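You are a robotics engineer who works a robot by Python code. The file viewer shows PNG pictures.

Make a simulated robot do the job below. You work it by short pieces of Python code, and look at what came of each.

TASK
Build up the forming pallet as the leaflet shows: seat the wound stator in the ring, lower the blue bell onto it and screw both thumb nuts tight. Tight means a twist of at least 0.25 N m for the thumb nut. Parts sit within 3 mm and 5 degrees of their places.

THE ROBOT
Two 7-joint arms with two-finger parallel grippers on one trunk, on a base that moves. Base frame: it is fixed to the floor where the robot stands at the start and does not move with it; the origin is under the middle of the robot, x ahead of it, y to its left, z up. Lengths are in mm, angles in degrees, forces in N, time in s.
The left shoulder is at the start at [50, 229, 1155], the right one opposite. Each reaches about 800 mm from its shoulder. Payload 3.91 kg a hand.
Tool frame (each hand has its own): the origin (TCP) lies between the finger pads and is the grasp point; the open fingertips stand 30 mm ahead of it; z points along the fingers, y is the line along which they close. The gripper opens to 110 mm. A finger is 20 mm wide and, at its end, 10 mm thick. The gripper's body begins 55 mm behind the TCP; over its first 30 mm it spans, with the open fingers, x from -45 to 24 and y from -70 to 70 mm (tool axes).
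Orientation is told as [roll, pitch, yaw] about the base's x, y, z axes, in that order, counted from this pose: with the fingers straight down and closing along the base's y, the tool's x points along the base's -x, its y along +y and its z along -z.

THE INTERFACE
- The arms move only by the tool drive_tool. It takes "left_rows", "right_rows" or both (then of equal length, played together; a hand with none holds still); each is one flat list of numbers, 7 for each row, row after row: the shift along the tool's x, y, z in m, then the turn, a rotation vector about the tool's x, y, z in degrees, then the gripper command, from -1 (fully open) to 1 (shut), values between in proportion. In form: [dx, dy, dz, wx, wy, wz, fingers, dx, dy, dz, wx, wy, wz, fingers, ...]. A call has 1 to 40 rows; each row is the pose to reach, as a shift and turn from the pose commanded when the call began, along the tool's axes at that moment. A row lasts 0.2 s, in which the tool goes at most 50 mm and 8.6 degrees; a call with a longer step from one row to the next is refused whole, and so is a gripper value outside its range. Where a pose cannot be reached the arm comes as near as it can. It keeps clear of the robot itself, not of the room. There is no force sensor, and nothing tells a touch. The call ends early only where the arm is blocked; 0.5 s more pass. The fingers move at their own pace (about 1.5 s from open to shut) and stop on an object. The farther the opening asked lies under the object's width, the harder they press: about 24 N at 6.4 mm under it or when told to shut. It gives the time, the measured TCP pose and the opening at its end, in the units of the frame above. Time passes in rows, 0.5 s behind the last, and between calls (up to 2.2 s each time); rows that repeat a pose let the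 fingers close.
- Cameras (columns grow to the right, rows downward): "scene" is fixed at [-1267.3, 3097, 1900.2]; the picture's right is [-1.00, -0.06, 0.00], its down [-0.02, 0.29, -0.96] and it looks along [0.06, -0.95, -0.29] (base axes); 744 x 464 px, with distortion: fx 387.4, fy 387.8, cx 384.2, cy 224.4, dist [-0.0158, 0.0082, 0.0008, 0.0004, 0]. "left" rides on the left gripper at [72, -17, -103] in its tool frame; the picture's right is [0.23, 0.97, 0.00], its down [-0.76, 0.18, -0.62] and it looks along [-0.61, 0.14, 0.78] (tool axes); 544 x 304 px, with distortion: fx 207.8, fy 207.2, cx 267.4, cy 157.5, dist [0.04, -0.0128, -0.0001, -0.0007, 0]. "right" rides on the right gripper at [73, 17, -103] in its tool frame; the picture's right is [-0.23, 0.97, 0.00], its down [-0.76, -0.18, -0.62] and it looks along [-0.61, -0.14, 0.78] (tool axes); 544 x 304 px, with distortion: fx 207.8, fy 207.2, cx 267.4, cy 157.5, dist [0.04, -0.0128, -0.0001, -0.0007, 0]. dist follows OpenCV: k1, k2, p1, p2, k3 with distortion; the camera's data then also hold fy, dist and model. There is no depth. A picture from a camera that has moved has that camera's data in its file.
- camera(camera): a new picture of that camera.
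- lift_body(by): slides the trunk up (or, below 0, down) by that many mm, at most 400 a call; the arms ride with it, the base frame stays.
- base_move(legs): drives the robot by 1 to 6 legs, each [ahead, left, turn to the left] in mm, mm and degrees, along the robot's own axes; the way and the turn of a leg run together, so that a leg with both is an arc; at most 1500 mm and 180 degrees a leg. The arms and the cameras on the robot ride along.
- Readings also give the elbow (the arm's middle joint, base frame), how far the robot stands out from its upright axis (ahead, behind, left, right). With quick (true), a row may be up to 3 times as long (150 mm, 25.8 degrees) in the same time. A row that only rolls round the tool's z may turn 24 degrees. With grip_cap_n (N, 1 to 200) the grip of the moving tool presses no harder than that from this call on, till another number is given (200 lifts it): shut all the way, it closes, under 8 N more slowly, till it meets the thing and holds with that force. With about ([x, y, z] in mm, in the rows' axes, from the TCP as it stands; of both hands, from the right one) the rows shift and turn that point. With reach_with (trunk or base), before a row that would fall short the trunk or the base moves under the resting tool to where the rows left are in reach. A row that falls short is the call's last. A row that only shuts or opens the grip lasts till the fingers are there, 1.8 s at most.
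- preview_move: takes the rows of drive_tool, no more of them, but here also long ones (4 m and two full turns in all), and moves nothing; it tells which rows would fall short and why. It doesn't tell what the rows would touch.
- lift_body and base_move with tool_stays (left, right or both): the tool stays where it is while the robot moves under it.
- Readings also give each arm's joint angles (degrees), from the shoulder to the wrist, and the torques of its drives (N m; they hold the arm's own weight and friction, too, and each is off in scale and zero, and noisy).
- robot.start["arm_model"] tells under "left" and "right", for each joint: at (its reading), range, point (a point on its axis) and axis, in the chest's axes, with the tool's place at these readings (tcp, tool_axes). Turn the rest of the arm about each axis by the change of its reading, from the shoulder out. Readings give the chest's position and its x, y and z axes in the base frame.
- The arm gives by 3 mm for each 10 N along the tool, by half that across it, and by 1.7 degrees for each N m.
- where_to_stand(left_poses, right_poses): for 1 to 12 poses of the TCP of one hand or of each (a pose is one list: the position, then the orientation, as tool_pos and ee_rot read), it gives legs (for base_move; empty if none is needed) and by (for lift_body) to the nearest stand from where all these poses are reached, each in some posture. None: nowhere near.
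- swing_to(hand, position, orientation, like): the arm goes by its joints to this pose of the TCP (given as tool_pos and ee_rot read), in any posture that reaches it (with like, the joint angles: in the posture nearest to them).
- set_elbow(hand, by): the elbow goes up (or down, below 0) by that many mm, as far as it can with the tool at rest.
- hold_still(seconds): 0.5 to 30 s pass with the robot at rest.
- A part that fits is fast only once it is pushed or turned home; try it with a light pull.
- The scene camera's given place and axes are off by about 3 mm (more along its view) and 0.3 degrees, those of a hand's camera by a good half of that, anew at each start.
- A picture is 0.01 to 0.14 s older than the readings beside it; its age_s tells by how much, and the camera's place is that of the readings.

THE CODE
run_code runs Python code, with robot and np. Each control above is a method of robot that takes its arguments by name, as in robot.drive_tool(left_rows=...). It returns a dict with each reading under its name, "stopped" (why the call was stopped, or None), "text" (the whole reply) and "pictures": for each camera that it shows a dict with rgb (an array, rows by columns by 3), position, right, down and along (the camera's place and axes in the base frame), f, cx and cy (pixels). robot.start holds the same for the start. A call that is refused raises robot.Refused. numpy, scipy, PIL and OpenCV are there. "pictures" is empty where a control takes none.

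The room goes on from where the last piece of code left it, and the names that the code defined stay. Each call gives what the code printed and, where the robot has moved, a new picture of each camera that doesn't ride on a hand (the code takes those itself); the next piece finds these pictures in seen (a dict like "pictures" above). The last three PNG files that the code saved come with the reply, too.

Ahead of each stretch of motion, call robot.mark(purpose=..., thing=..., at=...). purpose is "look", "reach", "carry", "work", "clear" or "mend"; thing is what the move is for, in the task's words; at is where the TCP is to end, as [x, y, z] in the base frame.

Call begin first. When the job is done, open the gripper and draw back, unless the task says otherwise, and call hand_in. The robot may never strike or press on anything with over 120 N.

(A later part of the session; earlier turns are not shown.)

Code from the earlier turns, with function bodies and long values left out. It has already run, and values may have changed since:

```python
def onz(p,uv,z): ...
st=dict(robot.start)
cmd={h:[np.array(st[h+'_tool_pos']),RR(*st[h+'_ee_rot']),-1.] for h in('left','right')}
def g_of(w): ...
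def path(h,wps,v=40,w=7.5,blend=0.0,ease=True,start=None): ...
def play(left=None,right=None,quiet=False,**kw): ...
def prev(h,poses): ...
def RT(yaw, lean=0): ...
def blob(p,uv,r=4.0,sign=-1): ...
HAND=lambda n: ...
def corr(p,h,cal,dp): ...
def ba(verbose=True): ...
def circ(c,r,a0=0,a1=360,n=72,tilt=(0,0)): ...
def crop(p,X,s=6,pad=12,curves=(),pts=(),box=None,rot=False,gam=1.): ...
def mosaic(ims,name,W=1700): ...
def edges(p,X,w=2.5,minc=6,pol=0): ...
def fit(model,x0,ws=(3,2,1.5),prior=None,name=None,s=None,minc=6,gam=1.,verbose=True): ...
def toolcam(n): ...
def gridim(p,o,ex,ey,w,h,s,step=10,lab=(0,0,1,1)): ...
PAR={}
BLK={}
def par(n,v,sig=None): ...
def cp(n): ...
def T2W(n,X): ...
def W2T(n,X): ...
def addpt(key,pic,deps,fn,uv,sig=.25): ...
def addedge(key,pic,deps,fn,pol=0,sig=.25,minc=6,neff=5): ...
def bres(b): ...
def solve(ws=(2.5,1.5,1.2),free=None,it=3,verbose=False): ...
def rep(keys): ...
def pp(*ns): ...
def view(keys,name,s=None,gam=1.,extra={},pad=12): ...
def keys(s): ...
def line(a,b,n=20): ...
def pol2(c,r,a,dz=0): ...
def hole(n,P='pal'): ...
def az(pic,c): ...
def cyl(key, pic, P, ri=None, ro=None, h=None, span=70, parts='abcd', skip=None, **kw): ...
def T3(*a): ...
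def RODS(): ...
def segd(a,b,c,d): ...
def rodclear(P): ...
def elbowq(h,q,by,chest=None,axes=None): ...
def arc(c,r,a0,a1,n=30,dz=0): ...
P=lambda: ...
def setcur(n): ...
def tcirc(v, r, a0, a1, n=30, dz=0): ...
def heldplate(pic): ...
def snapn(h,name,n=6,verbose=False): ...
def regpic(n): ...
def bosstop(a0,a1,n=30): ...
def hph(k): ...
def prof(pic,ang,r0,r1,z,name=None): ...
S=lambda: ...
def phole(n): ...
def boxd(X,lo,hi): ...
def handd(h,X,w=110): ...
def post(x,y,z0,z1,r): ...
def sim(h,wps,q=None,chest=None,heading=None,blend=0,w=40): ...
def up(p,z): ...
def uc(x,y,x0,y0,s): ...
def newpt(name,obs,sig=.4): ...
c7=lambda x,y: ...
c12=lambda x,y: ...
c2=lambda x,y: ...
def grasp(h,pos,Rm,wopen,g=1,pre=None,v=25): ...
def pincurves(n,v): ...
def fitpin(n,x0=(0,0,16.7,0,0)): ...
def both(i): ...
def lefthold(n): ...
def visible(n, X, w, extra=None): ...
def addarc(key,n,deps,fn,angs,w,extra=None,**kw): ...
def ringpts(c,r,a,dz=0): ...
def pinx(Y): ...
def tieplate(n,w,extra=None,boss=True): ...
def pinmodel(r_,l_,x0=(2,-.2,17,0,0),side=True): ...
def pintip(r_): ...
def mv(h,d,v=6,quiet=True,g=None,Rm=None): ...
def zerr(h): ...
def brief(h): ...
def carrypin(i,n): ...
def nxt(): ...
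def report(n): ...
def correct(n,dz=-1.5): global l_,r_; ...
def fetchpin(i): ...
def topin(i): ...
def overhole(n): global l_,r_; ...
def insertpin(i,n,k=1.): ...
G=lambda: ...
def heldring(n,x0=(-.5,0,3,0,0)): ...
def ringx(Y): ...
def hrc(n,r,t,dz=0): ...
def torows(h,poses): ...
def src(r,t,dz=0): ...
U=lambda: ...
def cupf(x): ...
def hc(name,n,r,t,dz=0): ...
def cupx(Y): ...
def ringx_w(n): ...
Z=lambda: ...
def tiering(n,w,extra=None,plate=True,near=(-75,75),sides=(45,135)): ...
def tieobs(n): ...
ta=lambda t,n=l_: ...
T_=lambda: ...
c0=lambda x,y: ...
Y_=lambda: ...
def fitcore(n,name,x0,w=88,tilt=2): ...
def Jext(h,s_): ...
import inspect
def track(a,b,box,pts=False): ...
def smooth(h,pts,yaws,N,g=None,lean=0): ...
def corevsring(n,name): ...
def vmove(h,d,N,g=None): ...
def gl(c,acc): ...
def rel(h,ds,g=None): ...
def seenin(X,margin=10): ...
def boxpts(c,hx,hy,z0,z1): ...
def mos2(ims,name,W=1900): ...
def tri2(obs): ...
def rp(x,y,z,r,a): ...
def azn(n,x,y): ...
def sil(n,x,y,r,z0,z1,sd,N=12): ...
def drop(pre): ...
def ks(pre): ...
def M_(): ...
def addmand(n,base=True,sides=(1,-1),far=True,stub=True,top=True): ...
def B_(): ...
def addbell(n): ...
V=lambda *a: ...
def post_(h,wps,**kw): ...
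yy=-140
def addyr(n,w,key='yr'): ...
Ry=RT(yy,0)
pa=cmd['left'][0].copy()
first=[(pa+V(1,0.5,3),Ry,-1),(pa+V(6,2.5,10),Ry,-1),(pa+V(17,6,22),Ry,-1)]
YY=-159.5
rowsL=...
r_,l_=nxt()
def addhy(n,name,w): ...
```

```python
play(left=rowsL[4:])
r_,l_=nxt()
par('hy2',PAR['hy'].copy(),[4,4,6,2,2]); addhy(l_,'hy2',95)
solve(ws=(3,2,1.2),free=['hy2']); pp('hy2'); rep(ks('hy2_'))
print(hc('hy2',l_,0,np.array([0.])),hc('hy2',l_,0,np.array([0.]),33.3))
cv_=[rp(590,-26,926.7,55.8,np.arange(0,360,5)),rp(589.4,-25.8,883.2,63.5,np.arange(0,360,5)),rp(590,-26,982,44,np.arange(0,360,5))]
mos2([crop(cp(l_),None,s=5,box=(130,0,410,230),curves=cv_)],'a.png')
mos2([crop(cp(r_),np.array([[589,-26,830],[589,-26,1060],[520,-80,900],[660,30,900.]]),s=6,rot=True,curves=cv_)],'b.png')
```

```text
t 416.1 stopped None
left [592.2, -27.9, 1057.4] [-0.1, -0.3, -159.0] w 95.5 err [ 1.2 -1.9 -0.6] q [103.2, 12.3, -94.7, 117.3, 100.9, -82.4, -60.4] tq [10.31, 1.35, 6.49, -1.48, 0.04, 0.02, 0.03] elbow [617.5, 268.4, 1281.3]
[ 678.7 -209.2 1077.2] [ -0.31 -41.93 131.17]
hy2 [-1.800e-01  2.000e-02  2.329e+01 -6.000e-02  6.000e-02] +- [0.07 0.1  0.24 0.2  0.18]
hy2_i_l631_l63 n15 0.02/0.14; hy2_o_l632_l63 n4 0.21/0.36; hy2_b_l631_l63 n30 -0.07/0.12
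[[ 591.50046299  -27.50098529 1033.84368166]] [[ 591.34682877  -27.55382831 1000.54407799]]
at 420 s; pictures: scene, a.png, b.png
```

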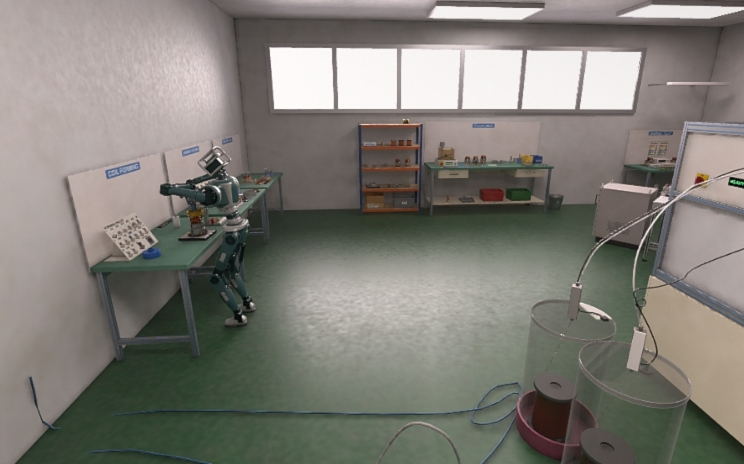

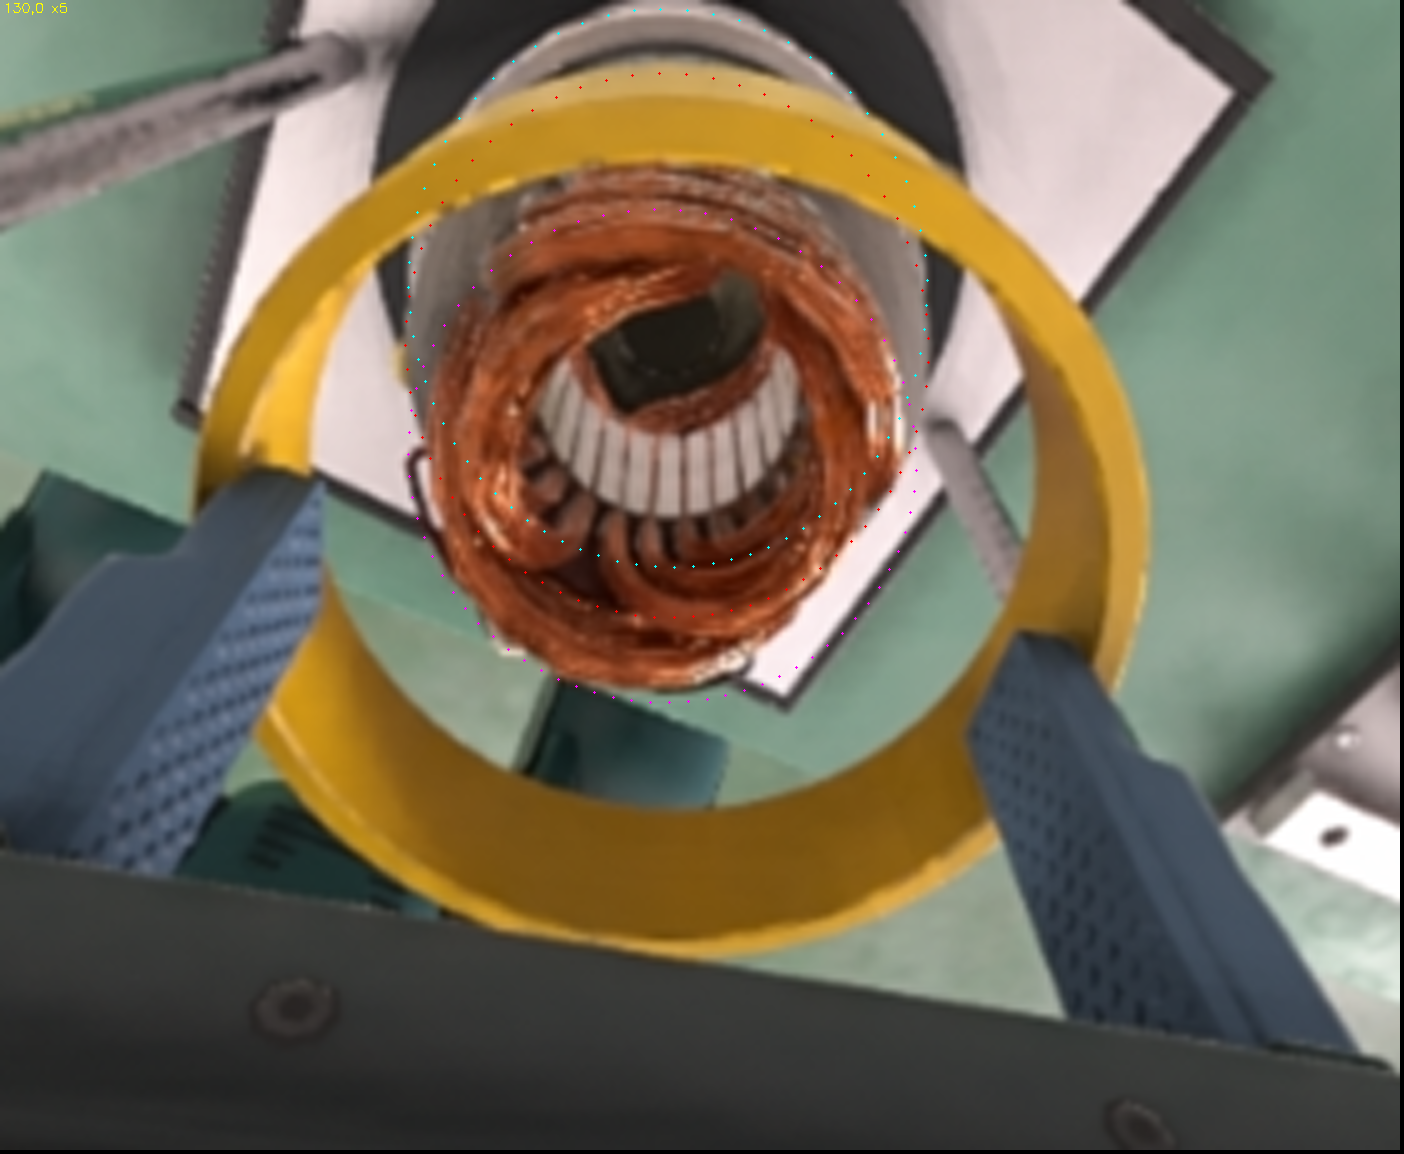

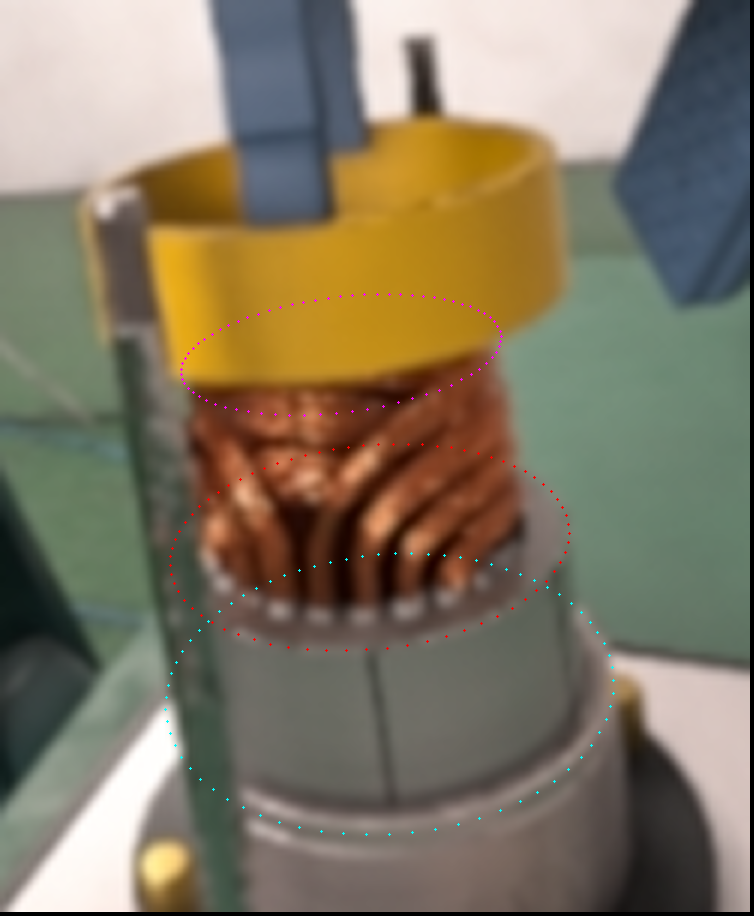

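```python
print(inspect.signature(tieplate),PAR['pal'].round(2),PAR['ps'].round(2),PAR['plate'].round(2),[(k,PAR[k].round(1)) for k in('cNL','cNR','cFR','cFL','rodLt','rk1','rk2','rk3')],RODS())
par('core',[590,-26,926.5,55.8],[2,2,2,0.15])
def C_(): return PAR['core']
def addcore(n,angs,tag=''):
    a0,_=azn(n,*C_()[:2]); addedge(f'core_{tag}_{n}',n,['core'],lambda:rp(*C_(),a0+np.asarray(angs,float)))
def addplate(n,angs,tag=''):
    a0,_=azn(n,*S()[:2]); addedge(f'plo_{tag}_{n}',n,['ps'],lambda:rp(S()[0],S()[1],S()[2],S()[3],a0+np.asarray(angs,float)))
print(S())
mos2([crop(cp('l59'),None,s=5,box=(130,0,410,180),curves=[rp(*C_(),np.arange(0,360,10)),rp(589.4,-25.8,883.2,57.4,np.arange(0,360,10)),rp(*S()[:4],np.arange(0,360,10))])],'a.png')
```

```text
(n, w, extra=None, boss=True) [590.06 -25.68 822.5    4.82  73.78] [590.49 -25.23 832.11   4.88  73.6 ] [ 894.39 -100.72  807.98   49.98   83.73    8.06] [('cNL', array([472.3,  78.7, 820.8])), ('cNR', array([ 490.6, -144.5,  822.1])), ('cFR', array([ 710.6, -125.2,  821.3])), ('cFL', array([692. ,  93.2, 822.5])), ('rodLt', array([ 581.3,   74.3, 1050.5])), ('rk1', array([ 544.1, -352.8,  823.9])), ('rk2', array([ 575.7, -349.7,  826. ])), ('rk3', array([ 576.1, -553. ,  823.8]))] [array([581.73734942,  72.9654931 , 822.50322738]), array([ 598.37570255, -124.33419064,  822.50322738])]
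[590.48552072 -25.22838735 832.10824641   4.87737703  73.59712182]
at 420 s; pictures: a.png
```

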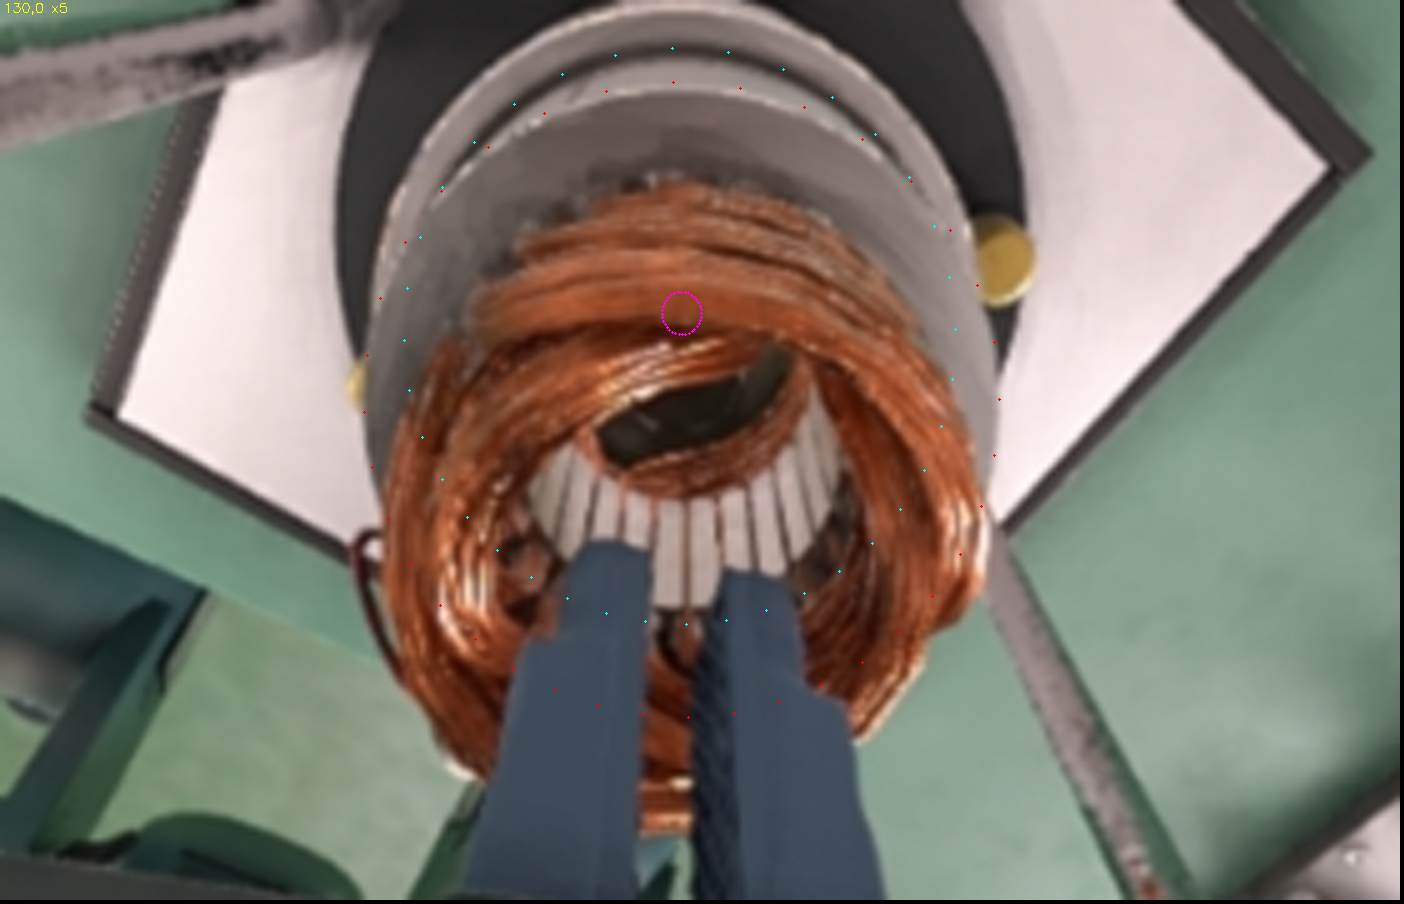

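```python
def occl(n,X,cyls,m=1.5):
    o=np.array(cp(n)['position'],float); t=np.linspace(0.02,1,160)[None,:,None]
    Dv=(o-X); Ln=np.linalg.norm(Dv,axis=1)[:,None]
    Q=X[:,None,:]+Dv[:,None,:]*t; bad=np.zeros(len(X),bool)
    for c in cyls:
        x,y,r,z0,z1=c[:5]; ri=c[5] if len(c)>5 else -9
        d=np.hypot(Q[...,0]-x,Q[...,1]-y)
        bad|=((d<r+m)&(d>ri-m)&(Q[...,2]>z0-m)&(Q[...,2]<z1+m)).any(1)
    return bad
def addvis(key,n,deps,fn,ts,w,cyls=(),**kw):
    drop(key+'#'); ts=np.asarray(ts,float); X=fn(ts); ok=np.asarray(visible(n,X,w),bool)&~occl(n,X,cyls)
    i=0;k=0
    while i<len(ts):
        if not ok[i]: i+=1; continue
        j=i
        while j<len(ts) and ok[j]: j+=1
        if j-i>=3: addedge(f'{key}#{k}_{n}',n,deps,lambda tt=ts[i:j]:fn(tt),**kw);k+=1
        i=j
par('sheet',[590.5,-25.3,822.5,4.85,104],[2,2,1,0.5,4])
def sheetside(k,t):
    x,y,z,a,hh=PAR['sheet']; a=np.radians(a+90*k); e=np.array([np.cos(a),np.sin(a),0]); f_=np.array([-np.sin(a),np.cos(a),0])
    return np.array([x,y,z])+hh*e+np.outer(t*hh,f_)
STACK=[(590,-25.5,84,822,832),(590,-25.5,82,832,850),(590,-25.5,64,832,884),(590,-25.5,57,884,927),(590,-25.5,47,927,982),(581.7,73,5,822,1050),(598.4,-124.3,5,822,1050)]
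def tiesheet(n,w,extra=()):
    for k in range(4): addvis(f'sh{k}{n}',n,['sheet'],lambda t,k=k:sheetside(k,t),np.linspace(-0.96,0.96,49),w,STACK+list(extra),minc=25,neff=4)
p=cp('l59'); print(onz(p,uc(1326,165,130,0,5),822.5),onz(p,uc(118,413,130,0,5),822.5))
p=cp('l63'); print(onz(p,uc(1232,93,130,0,5),822.5),onz(p,uc(784,693,130,0,5),822.5))
```

```text
[ 708.63679231 -125.55386825  822.5       ] [472.34969694  75.58611806 822.5       ]
[ 708.29518425 -125.13589995  822.5       ] [ 490.90320067 -143.22171586  822.5       ]
at 420 s; pictures: none, as the robot has not moved
```

```python
par('sheet',[590.4,-25.2,822.5,4.85,109.6],[1,1,0.5,0.5,2])
def heldcyl(name,n,r,hgt,ri=None):
    c=hc(name,n,0,np.array([0.]))[0]; return (c[0],c[1],r,c[2]-hgt,c[2])+((ri,) if ri else ())
ex63=[heldcyl('hy2','l63',63.2,33.3,56.9)]
WIND=[(590,-25.5,48,927,982),(581.7,73,5,822,1050),(598.4,-124.3,5,822,1050)]
def tiecore(n,w,extra=()):
    a0,_=azn(n,*C_()[:2]); addvis(f'co{n}',n,['core'],lambda a:rp(*C_(),a),a0+np.arange(-100,101,4),w,WIND+list(extra))
for n,w,e_ in [('l55',28,[(589,-26,57,926,979),(589,-26,47,895,1035)]),('l58',28,[]),('l59',8,[]),('l63',95,ex63),('r58',110,[]),('r59',110,[]),('r63',110,ex63)]:
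    tiesheet(n,w,e_)
    if n not in('l55',): tiecore(n,w,e_)
fr=['sheet','core']+['dp_'+n for n in('l55','l58','l59','l63','r58','r59','r63')]
solve(ws=(3,2,1.2),free=fr); pp('sheet','core')
for n in('l58','l59','l63','r63'): print(n,PAR['dp_'+n].round(2)); rep([k for k in BLK if k.endswith('_'+n)])
print(hc('hy2','l63',0,np.array([0.])),hc('hy2','l63',0,np.array([0.]),33.3),cmd['left'][0])
view([k for k in BLK if k.endswith('_l63') or k.endswith('_r63')],'a.png',s=3)
```

```text
sheet [590.59 -25.57 822.41   4.75 109.88] +- [0.17 0.15 0.35 0.06 0.14]
core [590.53 -26.3  928.    55.69] +- [0.18 0.16 0.29 0.11]
l58 [ 0.89  0.27  0.05 -0.15  0.33 -0.06]
sr3_c1_l58 n19 -0.69/0.69; sr3_o1_l58 n4 0.48/0.48; sr3_p1_l58 n1 -0.83/0.83; hs7_t1_l58 n44 0.01/0.12; hs7_b1_l58 n16 0.01/0.12; sh0l58#0_l58 n13 0.08/0.08; sh1l58#0_l58 n18 0.08/0.08; sh2l58#0_l58 n9 -0.06/0.06; sh3l58#0_l58 n19 -0.03/0.03; col58#0_l58 n32 -0.05/0.19
l59 [ 0.41 -0.32 -1.27  0.02 -0.08  0.01]
sh0l59#0_l59 n11 0.04/0.08; sh1l59#0_l59 n19 0.06/0.07; sh2l59#0_l59 n12 0.07/0.07; sh3l59#0_l59 n21 0.09/0.09; col59#0_l59 n17 0.03/0.61
l63 [ 0.62 -0.7   0.1   0.01 -0.08  0.  ]
hy2_i_l631_l63 n15 0.02/0.14; hy2_o_l632_l63 n4 0.21/0.36; hy2_b_l631_l63 n30 -0.07/0.12; sh0l63#0_l63 n7 -0.04/0.08; sh1l63#0_l63 n11 0.06/0.06; sh2l63#0_l63 n3 0.05/0.05; sh3l63#0_l63 n5 0.07/0.07; sh3l63#1_l63 n12 -0.06/0.06; col63#0_l63 n4 -0.04/0.10
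r63 [ 0.07 -0.3  -0.06 -0.07  0.11 -0.1 ]
sh0r63#0_r63 n32 -0.08/0.19; sh1r63#0_r63 n15 0.09/0.09; sh2r63#0_r63 n33 -0.18/0.18; cor63#0_r63 n23 -0.03/0.17
[[ 591.74140906  -27.71167849 1033.6703908 ]] [[ 591.62027649  -27.77856917 1000.3706783 ]] [ 591.  -26. 1058.]
at 420 s; pictures: a.png
```

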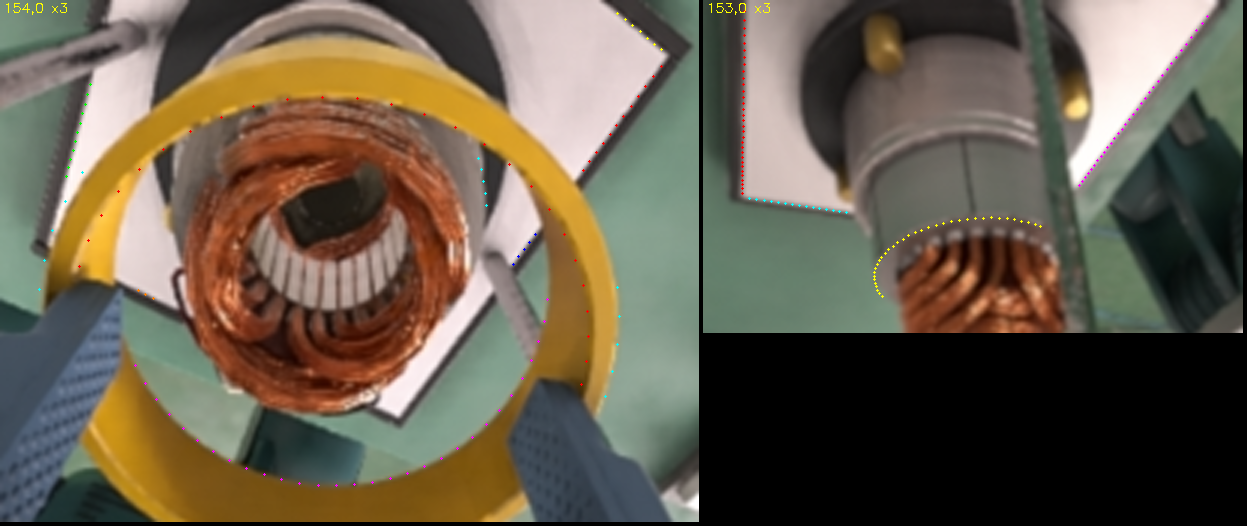

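```python
def yrep(name,w=95.5):
    global r_,l_
    r_,l_=nxt()
    par(name,PAR['hy2'].copy(),[4,4,6,2,2]); addhy(l_,name,w)
    solve(ws=(2,1.2),free=[name])
    e_=[heldcyl(name,l_,63.2,33.3,56.9)]
    tiesheet(l_,w,e_); tiecore(l_,w,e_)
    solve(ws=(3,2,1.2),free=['dp_'+l_]); pp(name)
    t_,b_=hc(name,l_,0,np.array([0.]))[0],hc(name,l_,0,np.array([0.]),33.3)[0]
    print('top',t_.round(1),'bottom',b_.round(1),'off',(b_[:2]-C_()[:2]).round(1),'dp',PAR['dp_'+l_].round(2),'cmd',cmd['left'][0])
    mos2([crop(cp(l_),None,s=4,box=(130,0,410,200),curves=[rp(*C_(),np.arange(0,360,5))]),crop(cp(r_),np.array([[589,-26,830],[589,-26,1040],[520,-80,900],[660,30,900.]]),s=6,rot=True)],'a.png')
play(left=vmove('left',[-0.7,0.3,-37],5))
yrep('hy3')
```

```text
t 423.0 stopped None
left [590.3, -27.5, 1019.8] [-0.1, -0.3, -159.0] w 95.5 err [ 0.  -1.8 -1.2] q [99.4, 11.8, -98.7, 118.0, 95.3, -79.6, -59.2] tq [10.29, 0.22, 6.26, -1.23, -0.01, 0.02, 0.02] elbow [622.2, 268.8, 1264.1]
[ 678.7 -209.1 1077.4] [ -0.26 -41.88 131.23]
hy3 [-0.3   0.08 23.66 -0.21 -0.34] +- [0.07 0.11 0.26 0.2  0.2 ]
top [590.4 -27.5 996.6] bottom [590.2 -27.7 963.3] off [-0.4 -1.4] dp [ 0.49 -1.61 -0.49  0.02 -0.03  0.03] cmd [ 590.3  -25.7 1021. ]
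at 425 s; pictures: scene, a.png
```

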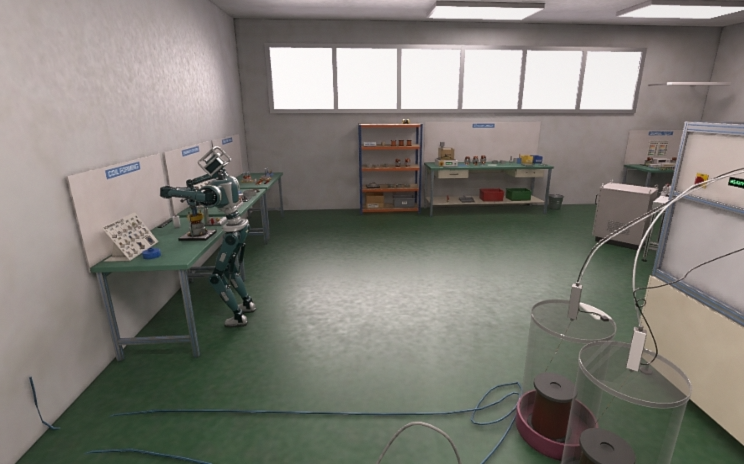

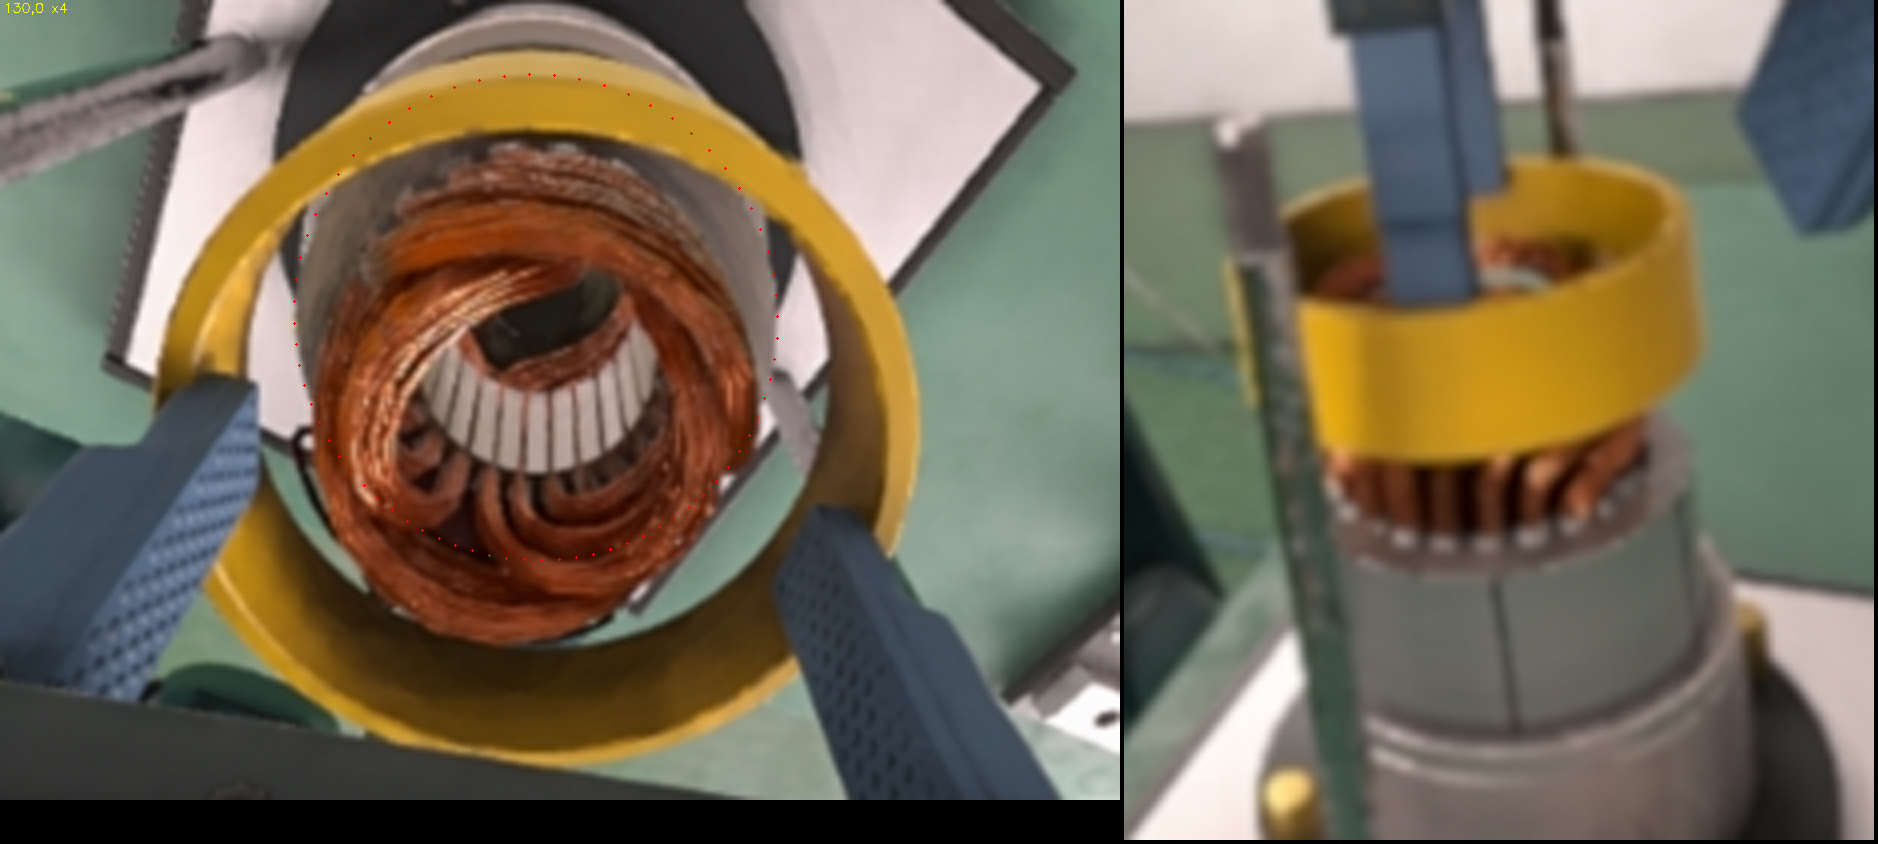

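```python
play(left=rel('left',[(0.3,1.4,-1.5),(0.3,1.4,-5),(0.3,1.4,-9),(0.3,1.4,-14),(0.3,1.4,-20),(0.3,1.4,-26),(0.3,1.4,-30)]))
yrep('hy4')
```

```text
t 429.1 stopped None
left [590.8, -25.0, 989.8] [-0.1, -0.3, -159.0] w 95.5 err [ 0.2 -0.7 -1.2] q [96.3, 11.7, -102.0, 117.9, 90.7, -77.5, -58.7] tq [10.26, 0.21, 6.53, -1.21, 0.07, -0.09, -0.06] elbow [624.6, 268.0, 1244.4]
[ 678.7 -209.1 1077.4] [ -0.26 -41.88 131.23]
hy4 [-0.32 -0.06 24.24 -1.03 -0.23] +- [0.08 0.12 0.28 0.24 0.23]
top [590.5 -24.2 965.9] bottom [590.5 -25.  932.6] off [-0.   1.3] dp [ 0.19  1.24 -0.1  -0.01  0.02  0.02] cmd [590.6 -24.3 991. ]
at 431 s; pictures: scene, a.png
```

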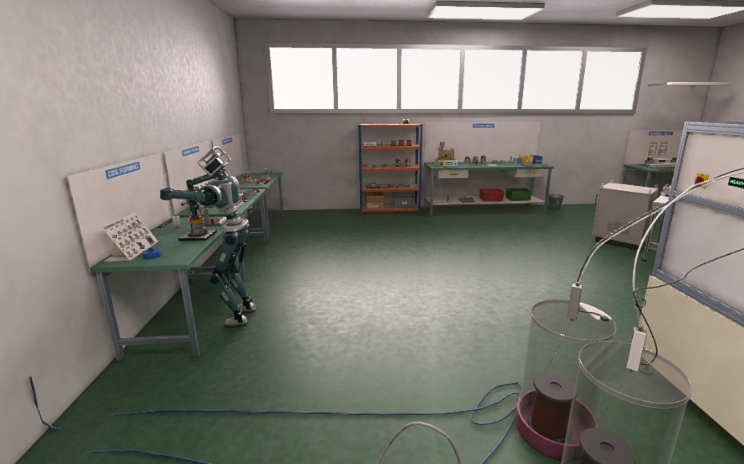

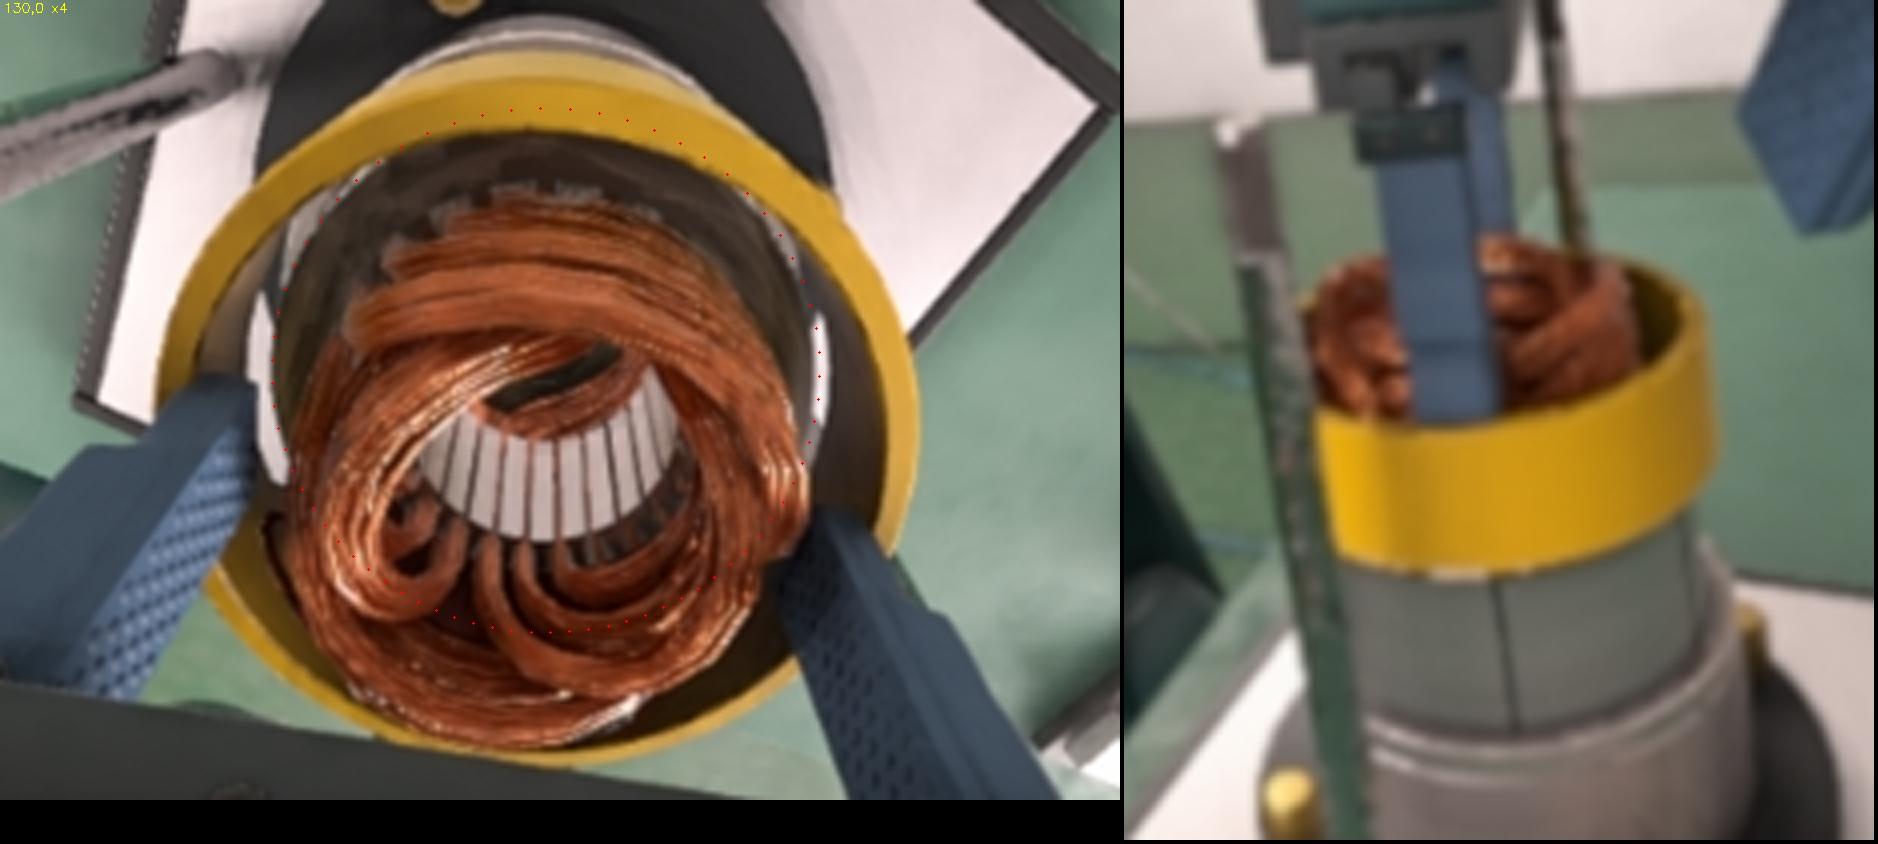

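```python
play(left=rel('left',[(0.2,-1.7,-0.5),(0.2,-1.7,-2),(0.2,-1.7,-4.5),(0.2,-1.7,-7),(0.2,-1.7,-10),(0.2,-1.7,-14),(0.2,-1.7,-19),(0.2,-1.7,-24),(0.2,-1.7,-28)]))
r_,l_=nxt()
mos2([crop(cp(l_),None,s=4,box=(130,0,410,200),curves=[rp(*C_(),np.arange(0,360,5))]),crop(cp(r_),np.array([[589,-26,830],[589,-26,1040],[520,-80,900],[660,30,900.]]),s=6,rot=True)],'a.png')
```

```text
t 435.4 stopped None
left [590.1, -25.7, 961.8] [-0.1, -0.3, -159.0] w 95.5 err [-0.7  0.3 -1.2] q [94.2, 10.5, -105.8, 116.9, 87.1, -74.6, -58.0] tq [9.91, 0.27, 5.98, -0.93, -0.05, 0.02, -0.07] elbow [626.8, 259.5, 1229.9]
[ 678.7 -209.1 1077.4] [ -0.26 -41.88 131.23]
at 439 s; pictures: scene, a.png
```

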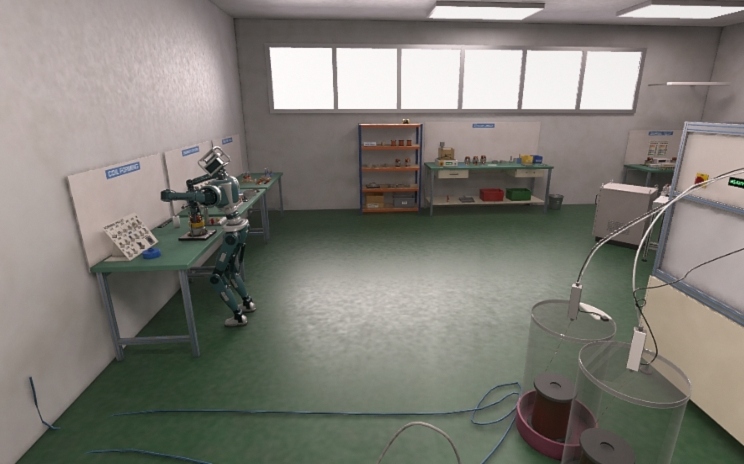

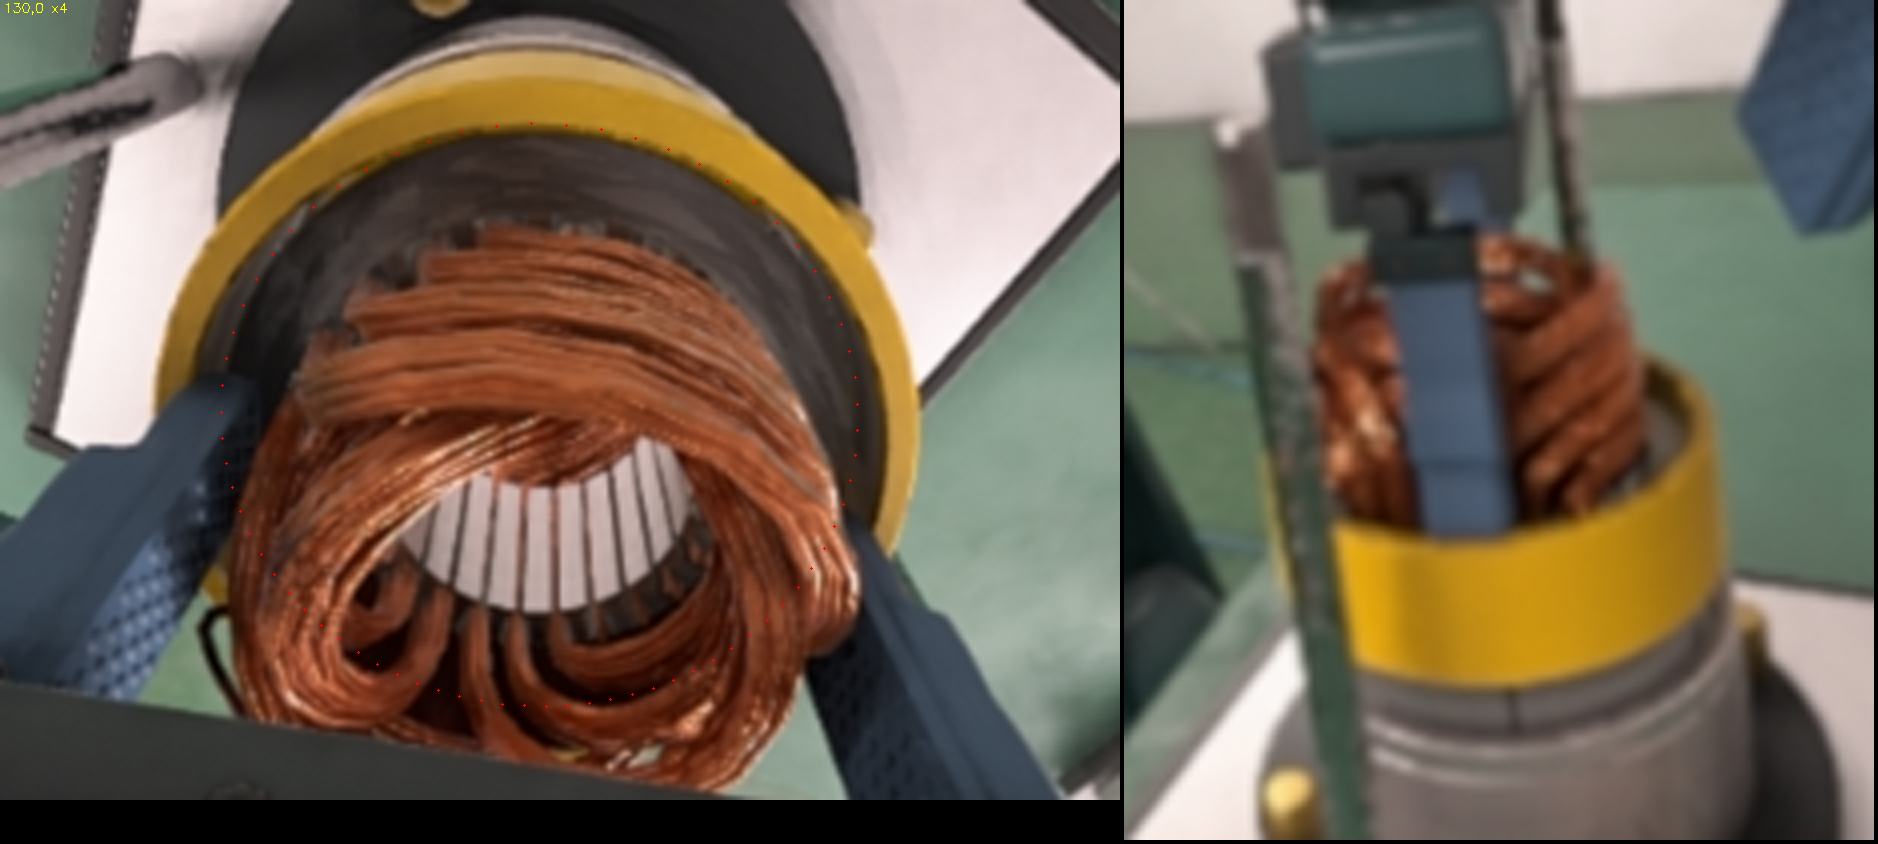

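```python
robot.mark(purpose='clear',thing='yellow ring',at=[590,-26,1020])
play(left=rel('left',[(0,0,-1,g_of(92))]*3))
r_,l_=nxt()
mos2([crop(cp(l_),None,s=4,box=(130,0,410,200),curves=[rp(*C_(),np.arange(0,360,5))]),crop(cp(r_),np.array([[589,-26,830],[589,-26,1040],[520,-80,900],[660,30,900.]]),s=6,rot=True,curves=[rp(590.3,-26,883.2,63.2,np.arange(-120,30,5)),rp(590.3,-26,916.5,63.2,np.arange(-120,30,5))])],'a.png')
```

```text
t 440.1 stopped None
left [590.6, -25.2, 961.4] [0.0, -0.1, -159.4] w 91.7 err [-0.2  0.8 -0.6] q [94.3, 10.5, -105.9, 117.0, 86.8, -74.6, -58.2] tq [10.16, 0.06, 5.92, -0.78, 0.05, 0.13, 0.01] elbow [626.8, 259.5, 1229.9]
[ 678.7 -209.  1077.4] [ -0.26 -41.88 131.22]
at 440 s; pictures: scene, a.png
```

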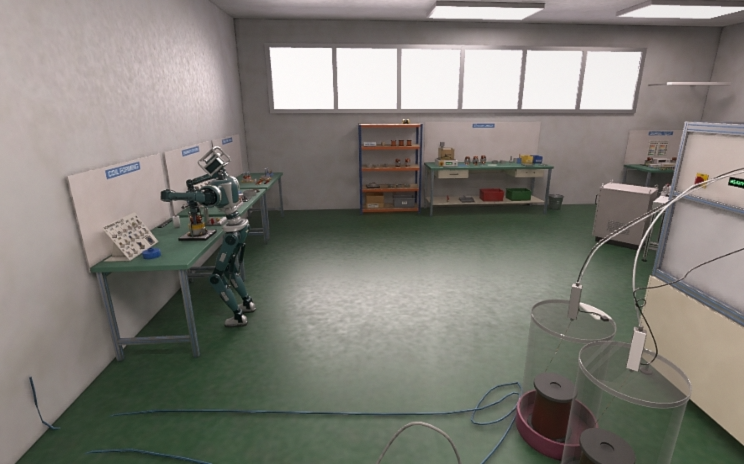

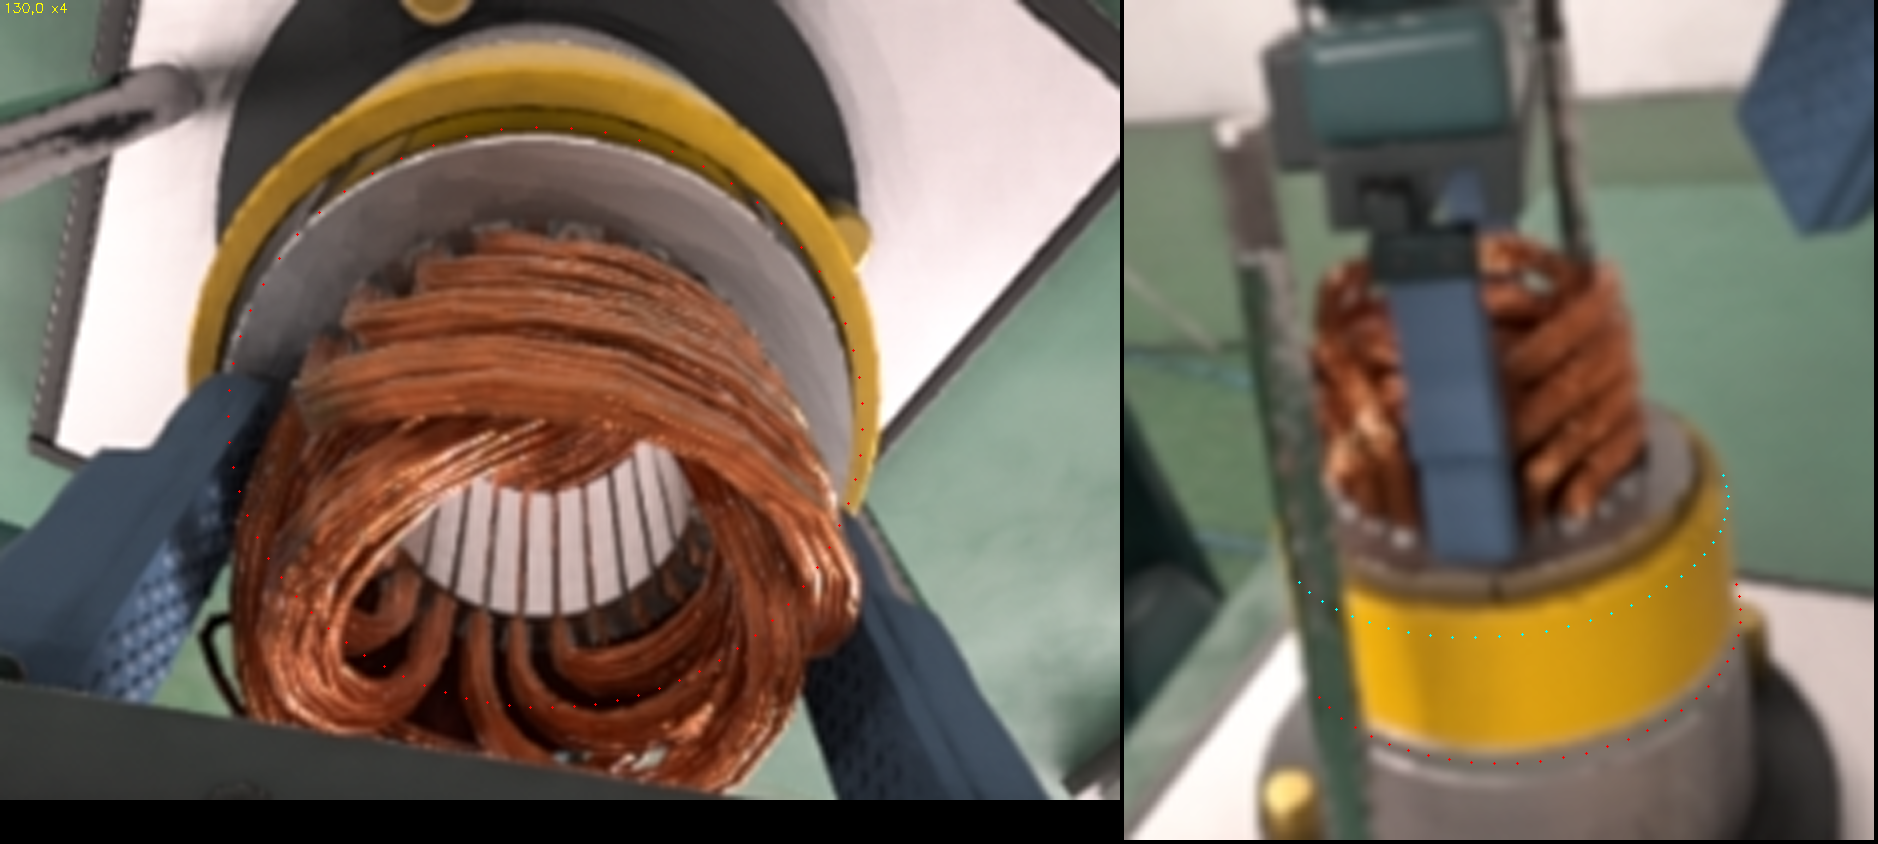

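```python
print(r_,l_)
for n in('r66','r67'): tiesheet(n,110)
tiesheet('l67',92)
solve(ws=(3,2,1.2),free=['dp_r66','dp_r67','dp_l67'])
par('ys',[590.3,-26,916.5,63.0,883.2],[2,2,4,0.3,4])
def YS(): return PAR['ys']
a0,_=azn('l67',590,-26)
addedge('ys_t_l67','l67',['ys'],lambda a0=a0:rp(*YS()[:4],a0+np.r_[np.arange(-80,-50,4)]))
addedge('ys_t2_l67','l67',['ys'],lambda a0=a0:rp(*YS()[:4],a0+np.r_[np.arange(65,100,4)]))
addedge('ys_t3_l67','l67',['ys'],lambda a0=a0:rp(*YS()[:4],a0+np.r_[np.arange(-30,30,4)]))
addedge('ys_b_l67','l67',['ys'],lambda a0=a0:rp(YS()[0],YS()[1],YS()[4],YS()[3],a0+np.r_[np.arange(-22,22,4)]))
a0,_=azn('r67',590,-26)
addedge('ys_b_r67','r67',['ys'],lambda a0=a0:rp(YS()[0],YS()[1],YS()[4],YS()[3],a0+np.arange(-30,70,4)))
addedge('ys_s_r67','r67',['ys'],lambda:sil('r67',YS()[0],YS()[1],YS()[3],888,915,1))
solve(ws=(3,2,1.2),free=['ys']); pp('ys'); rep(ks('ys_'))
view(ks('ys_'),'a.png',s=6)
bx=(195,20,285,100)
mos2([crop(cp(n),None,s=10,box=bx,rot=True,curves=[rp(589.4,-25.8,883.2,63.2,a0+np.arange(-40,90,10))]) for n in('r66','r67')],'b.png')
```

```text
r67 l67
ys [589.49 -25.52 918.2   63.39 885.27] +- [0.23 0.15 0.64 0.25 0.31]
ys_t_l67 n8 0.02/0.09; ys_t2_l67 n4 0.05/0.15; ys_t3_l67 n4 0.49/0.57; ys_b_l67 n9 -0.02/0.02; ys_b_r67 n23 -0.05/0.36; ys_s_r67 n10 -0.44/0.44
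at 440 s; pictures: a.png, b.png
```

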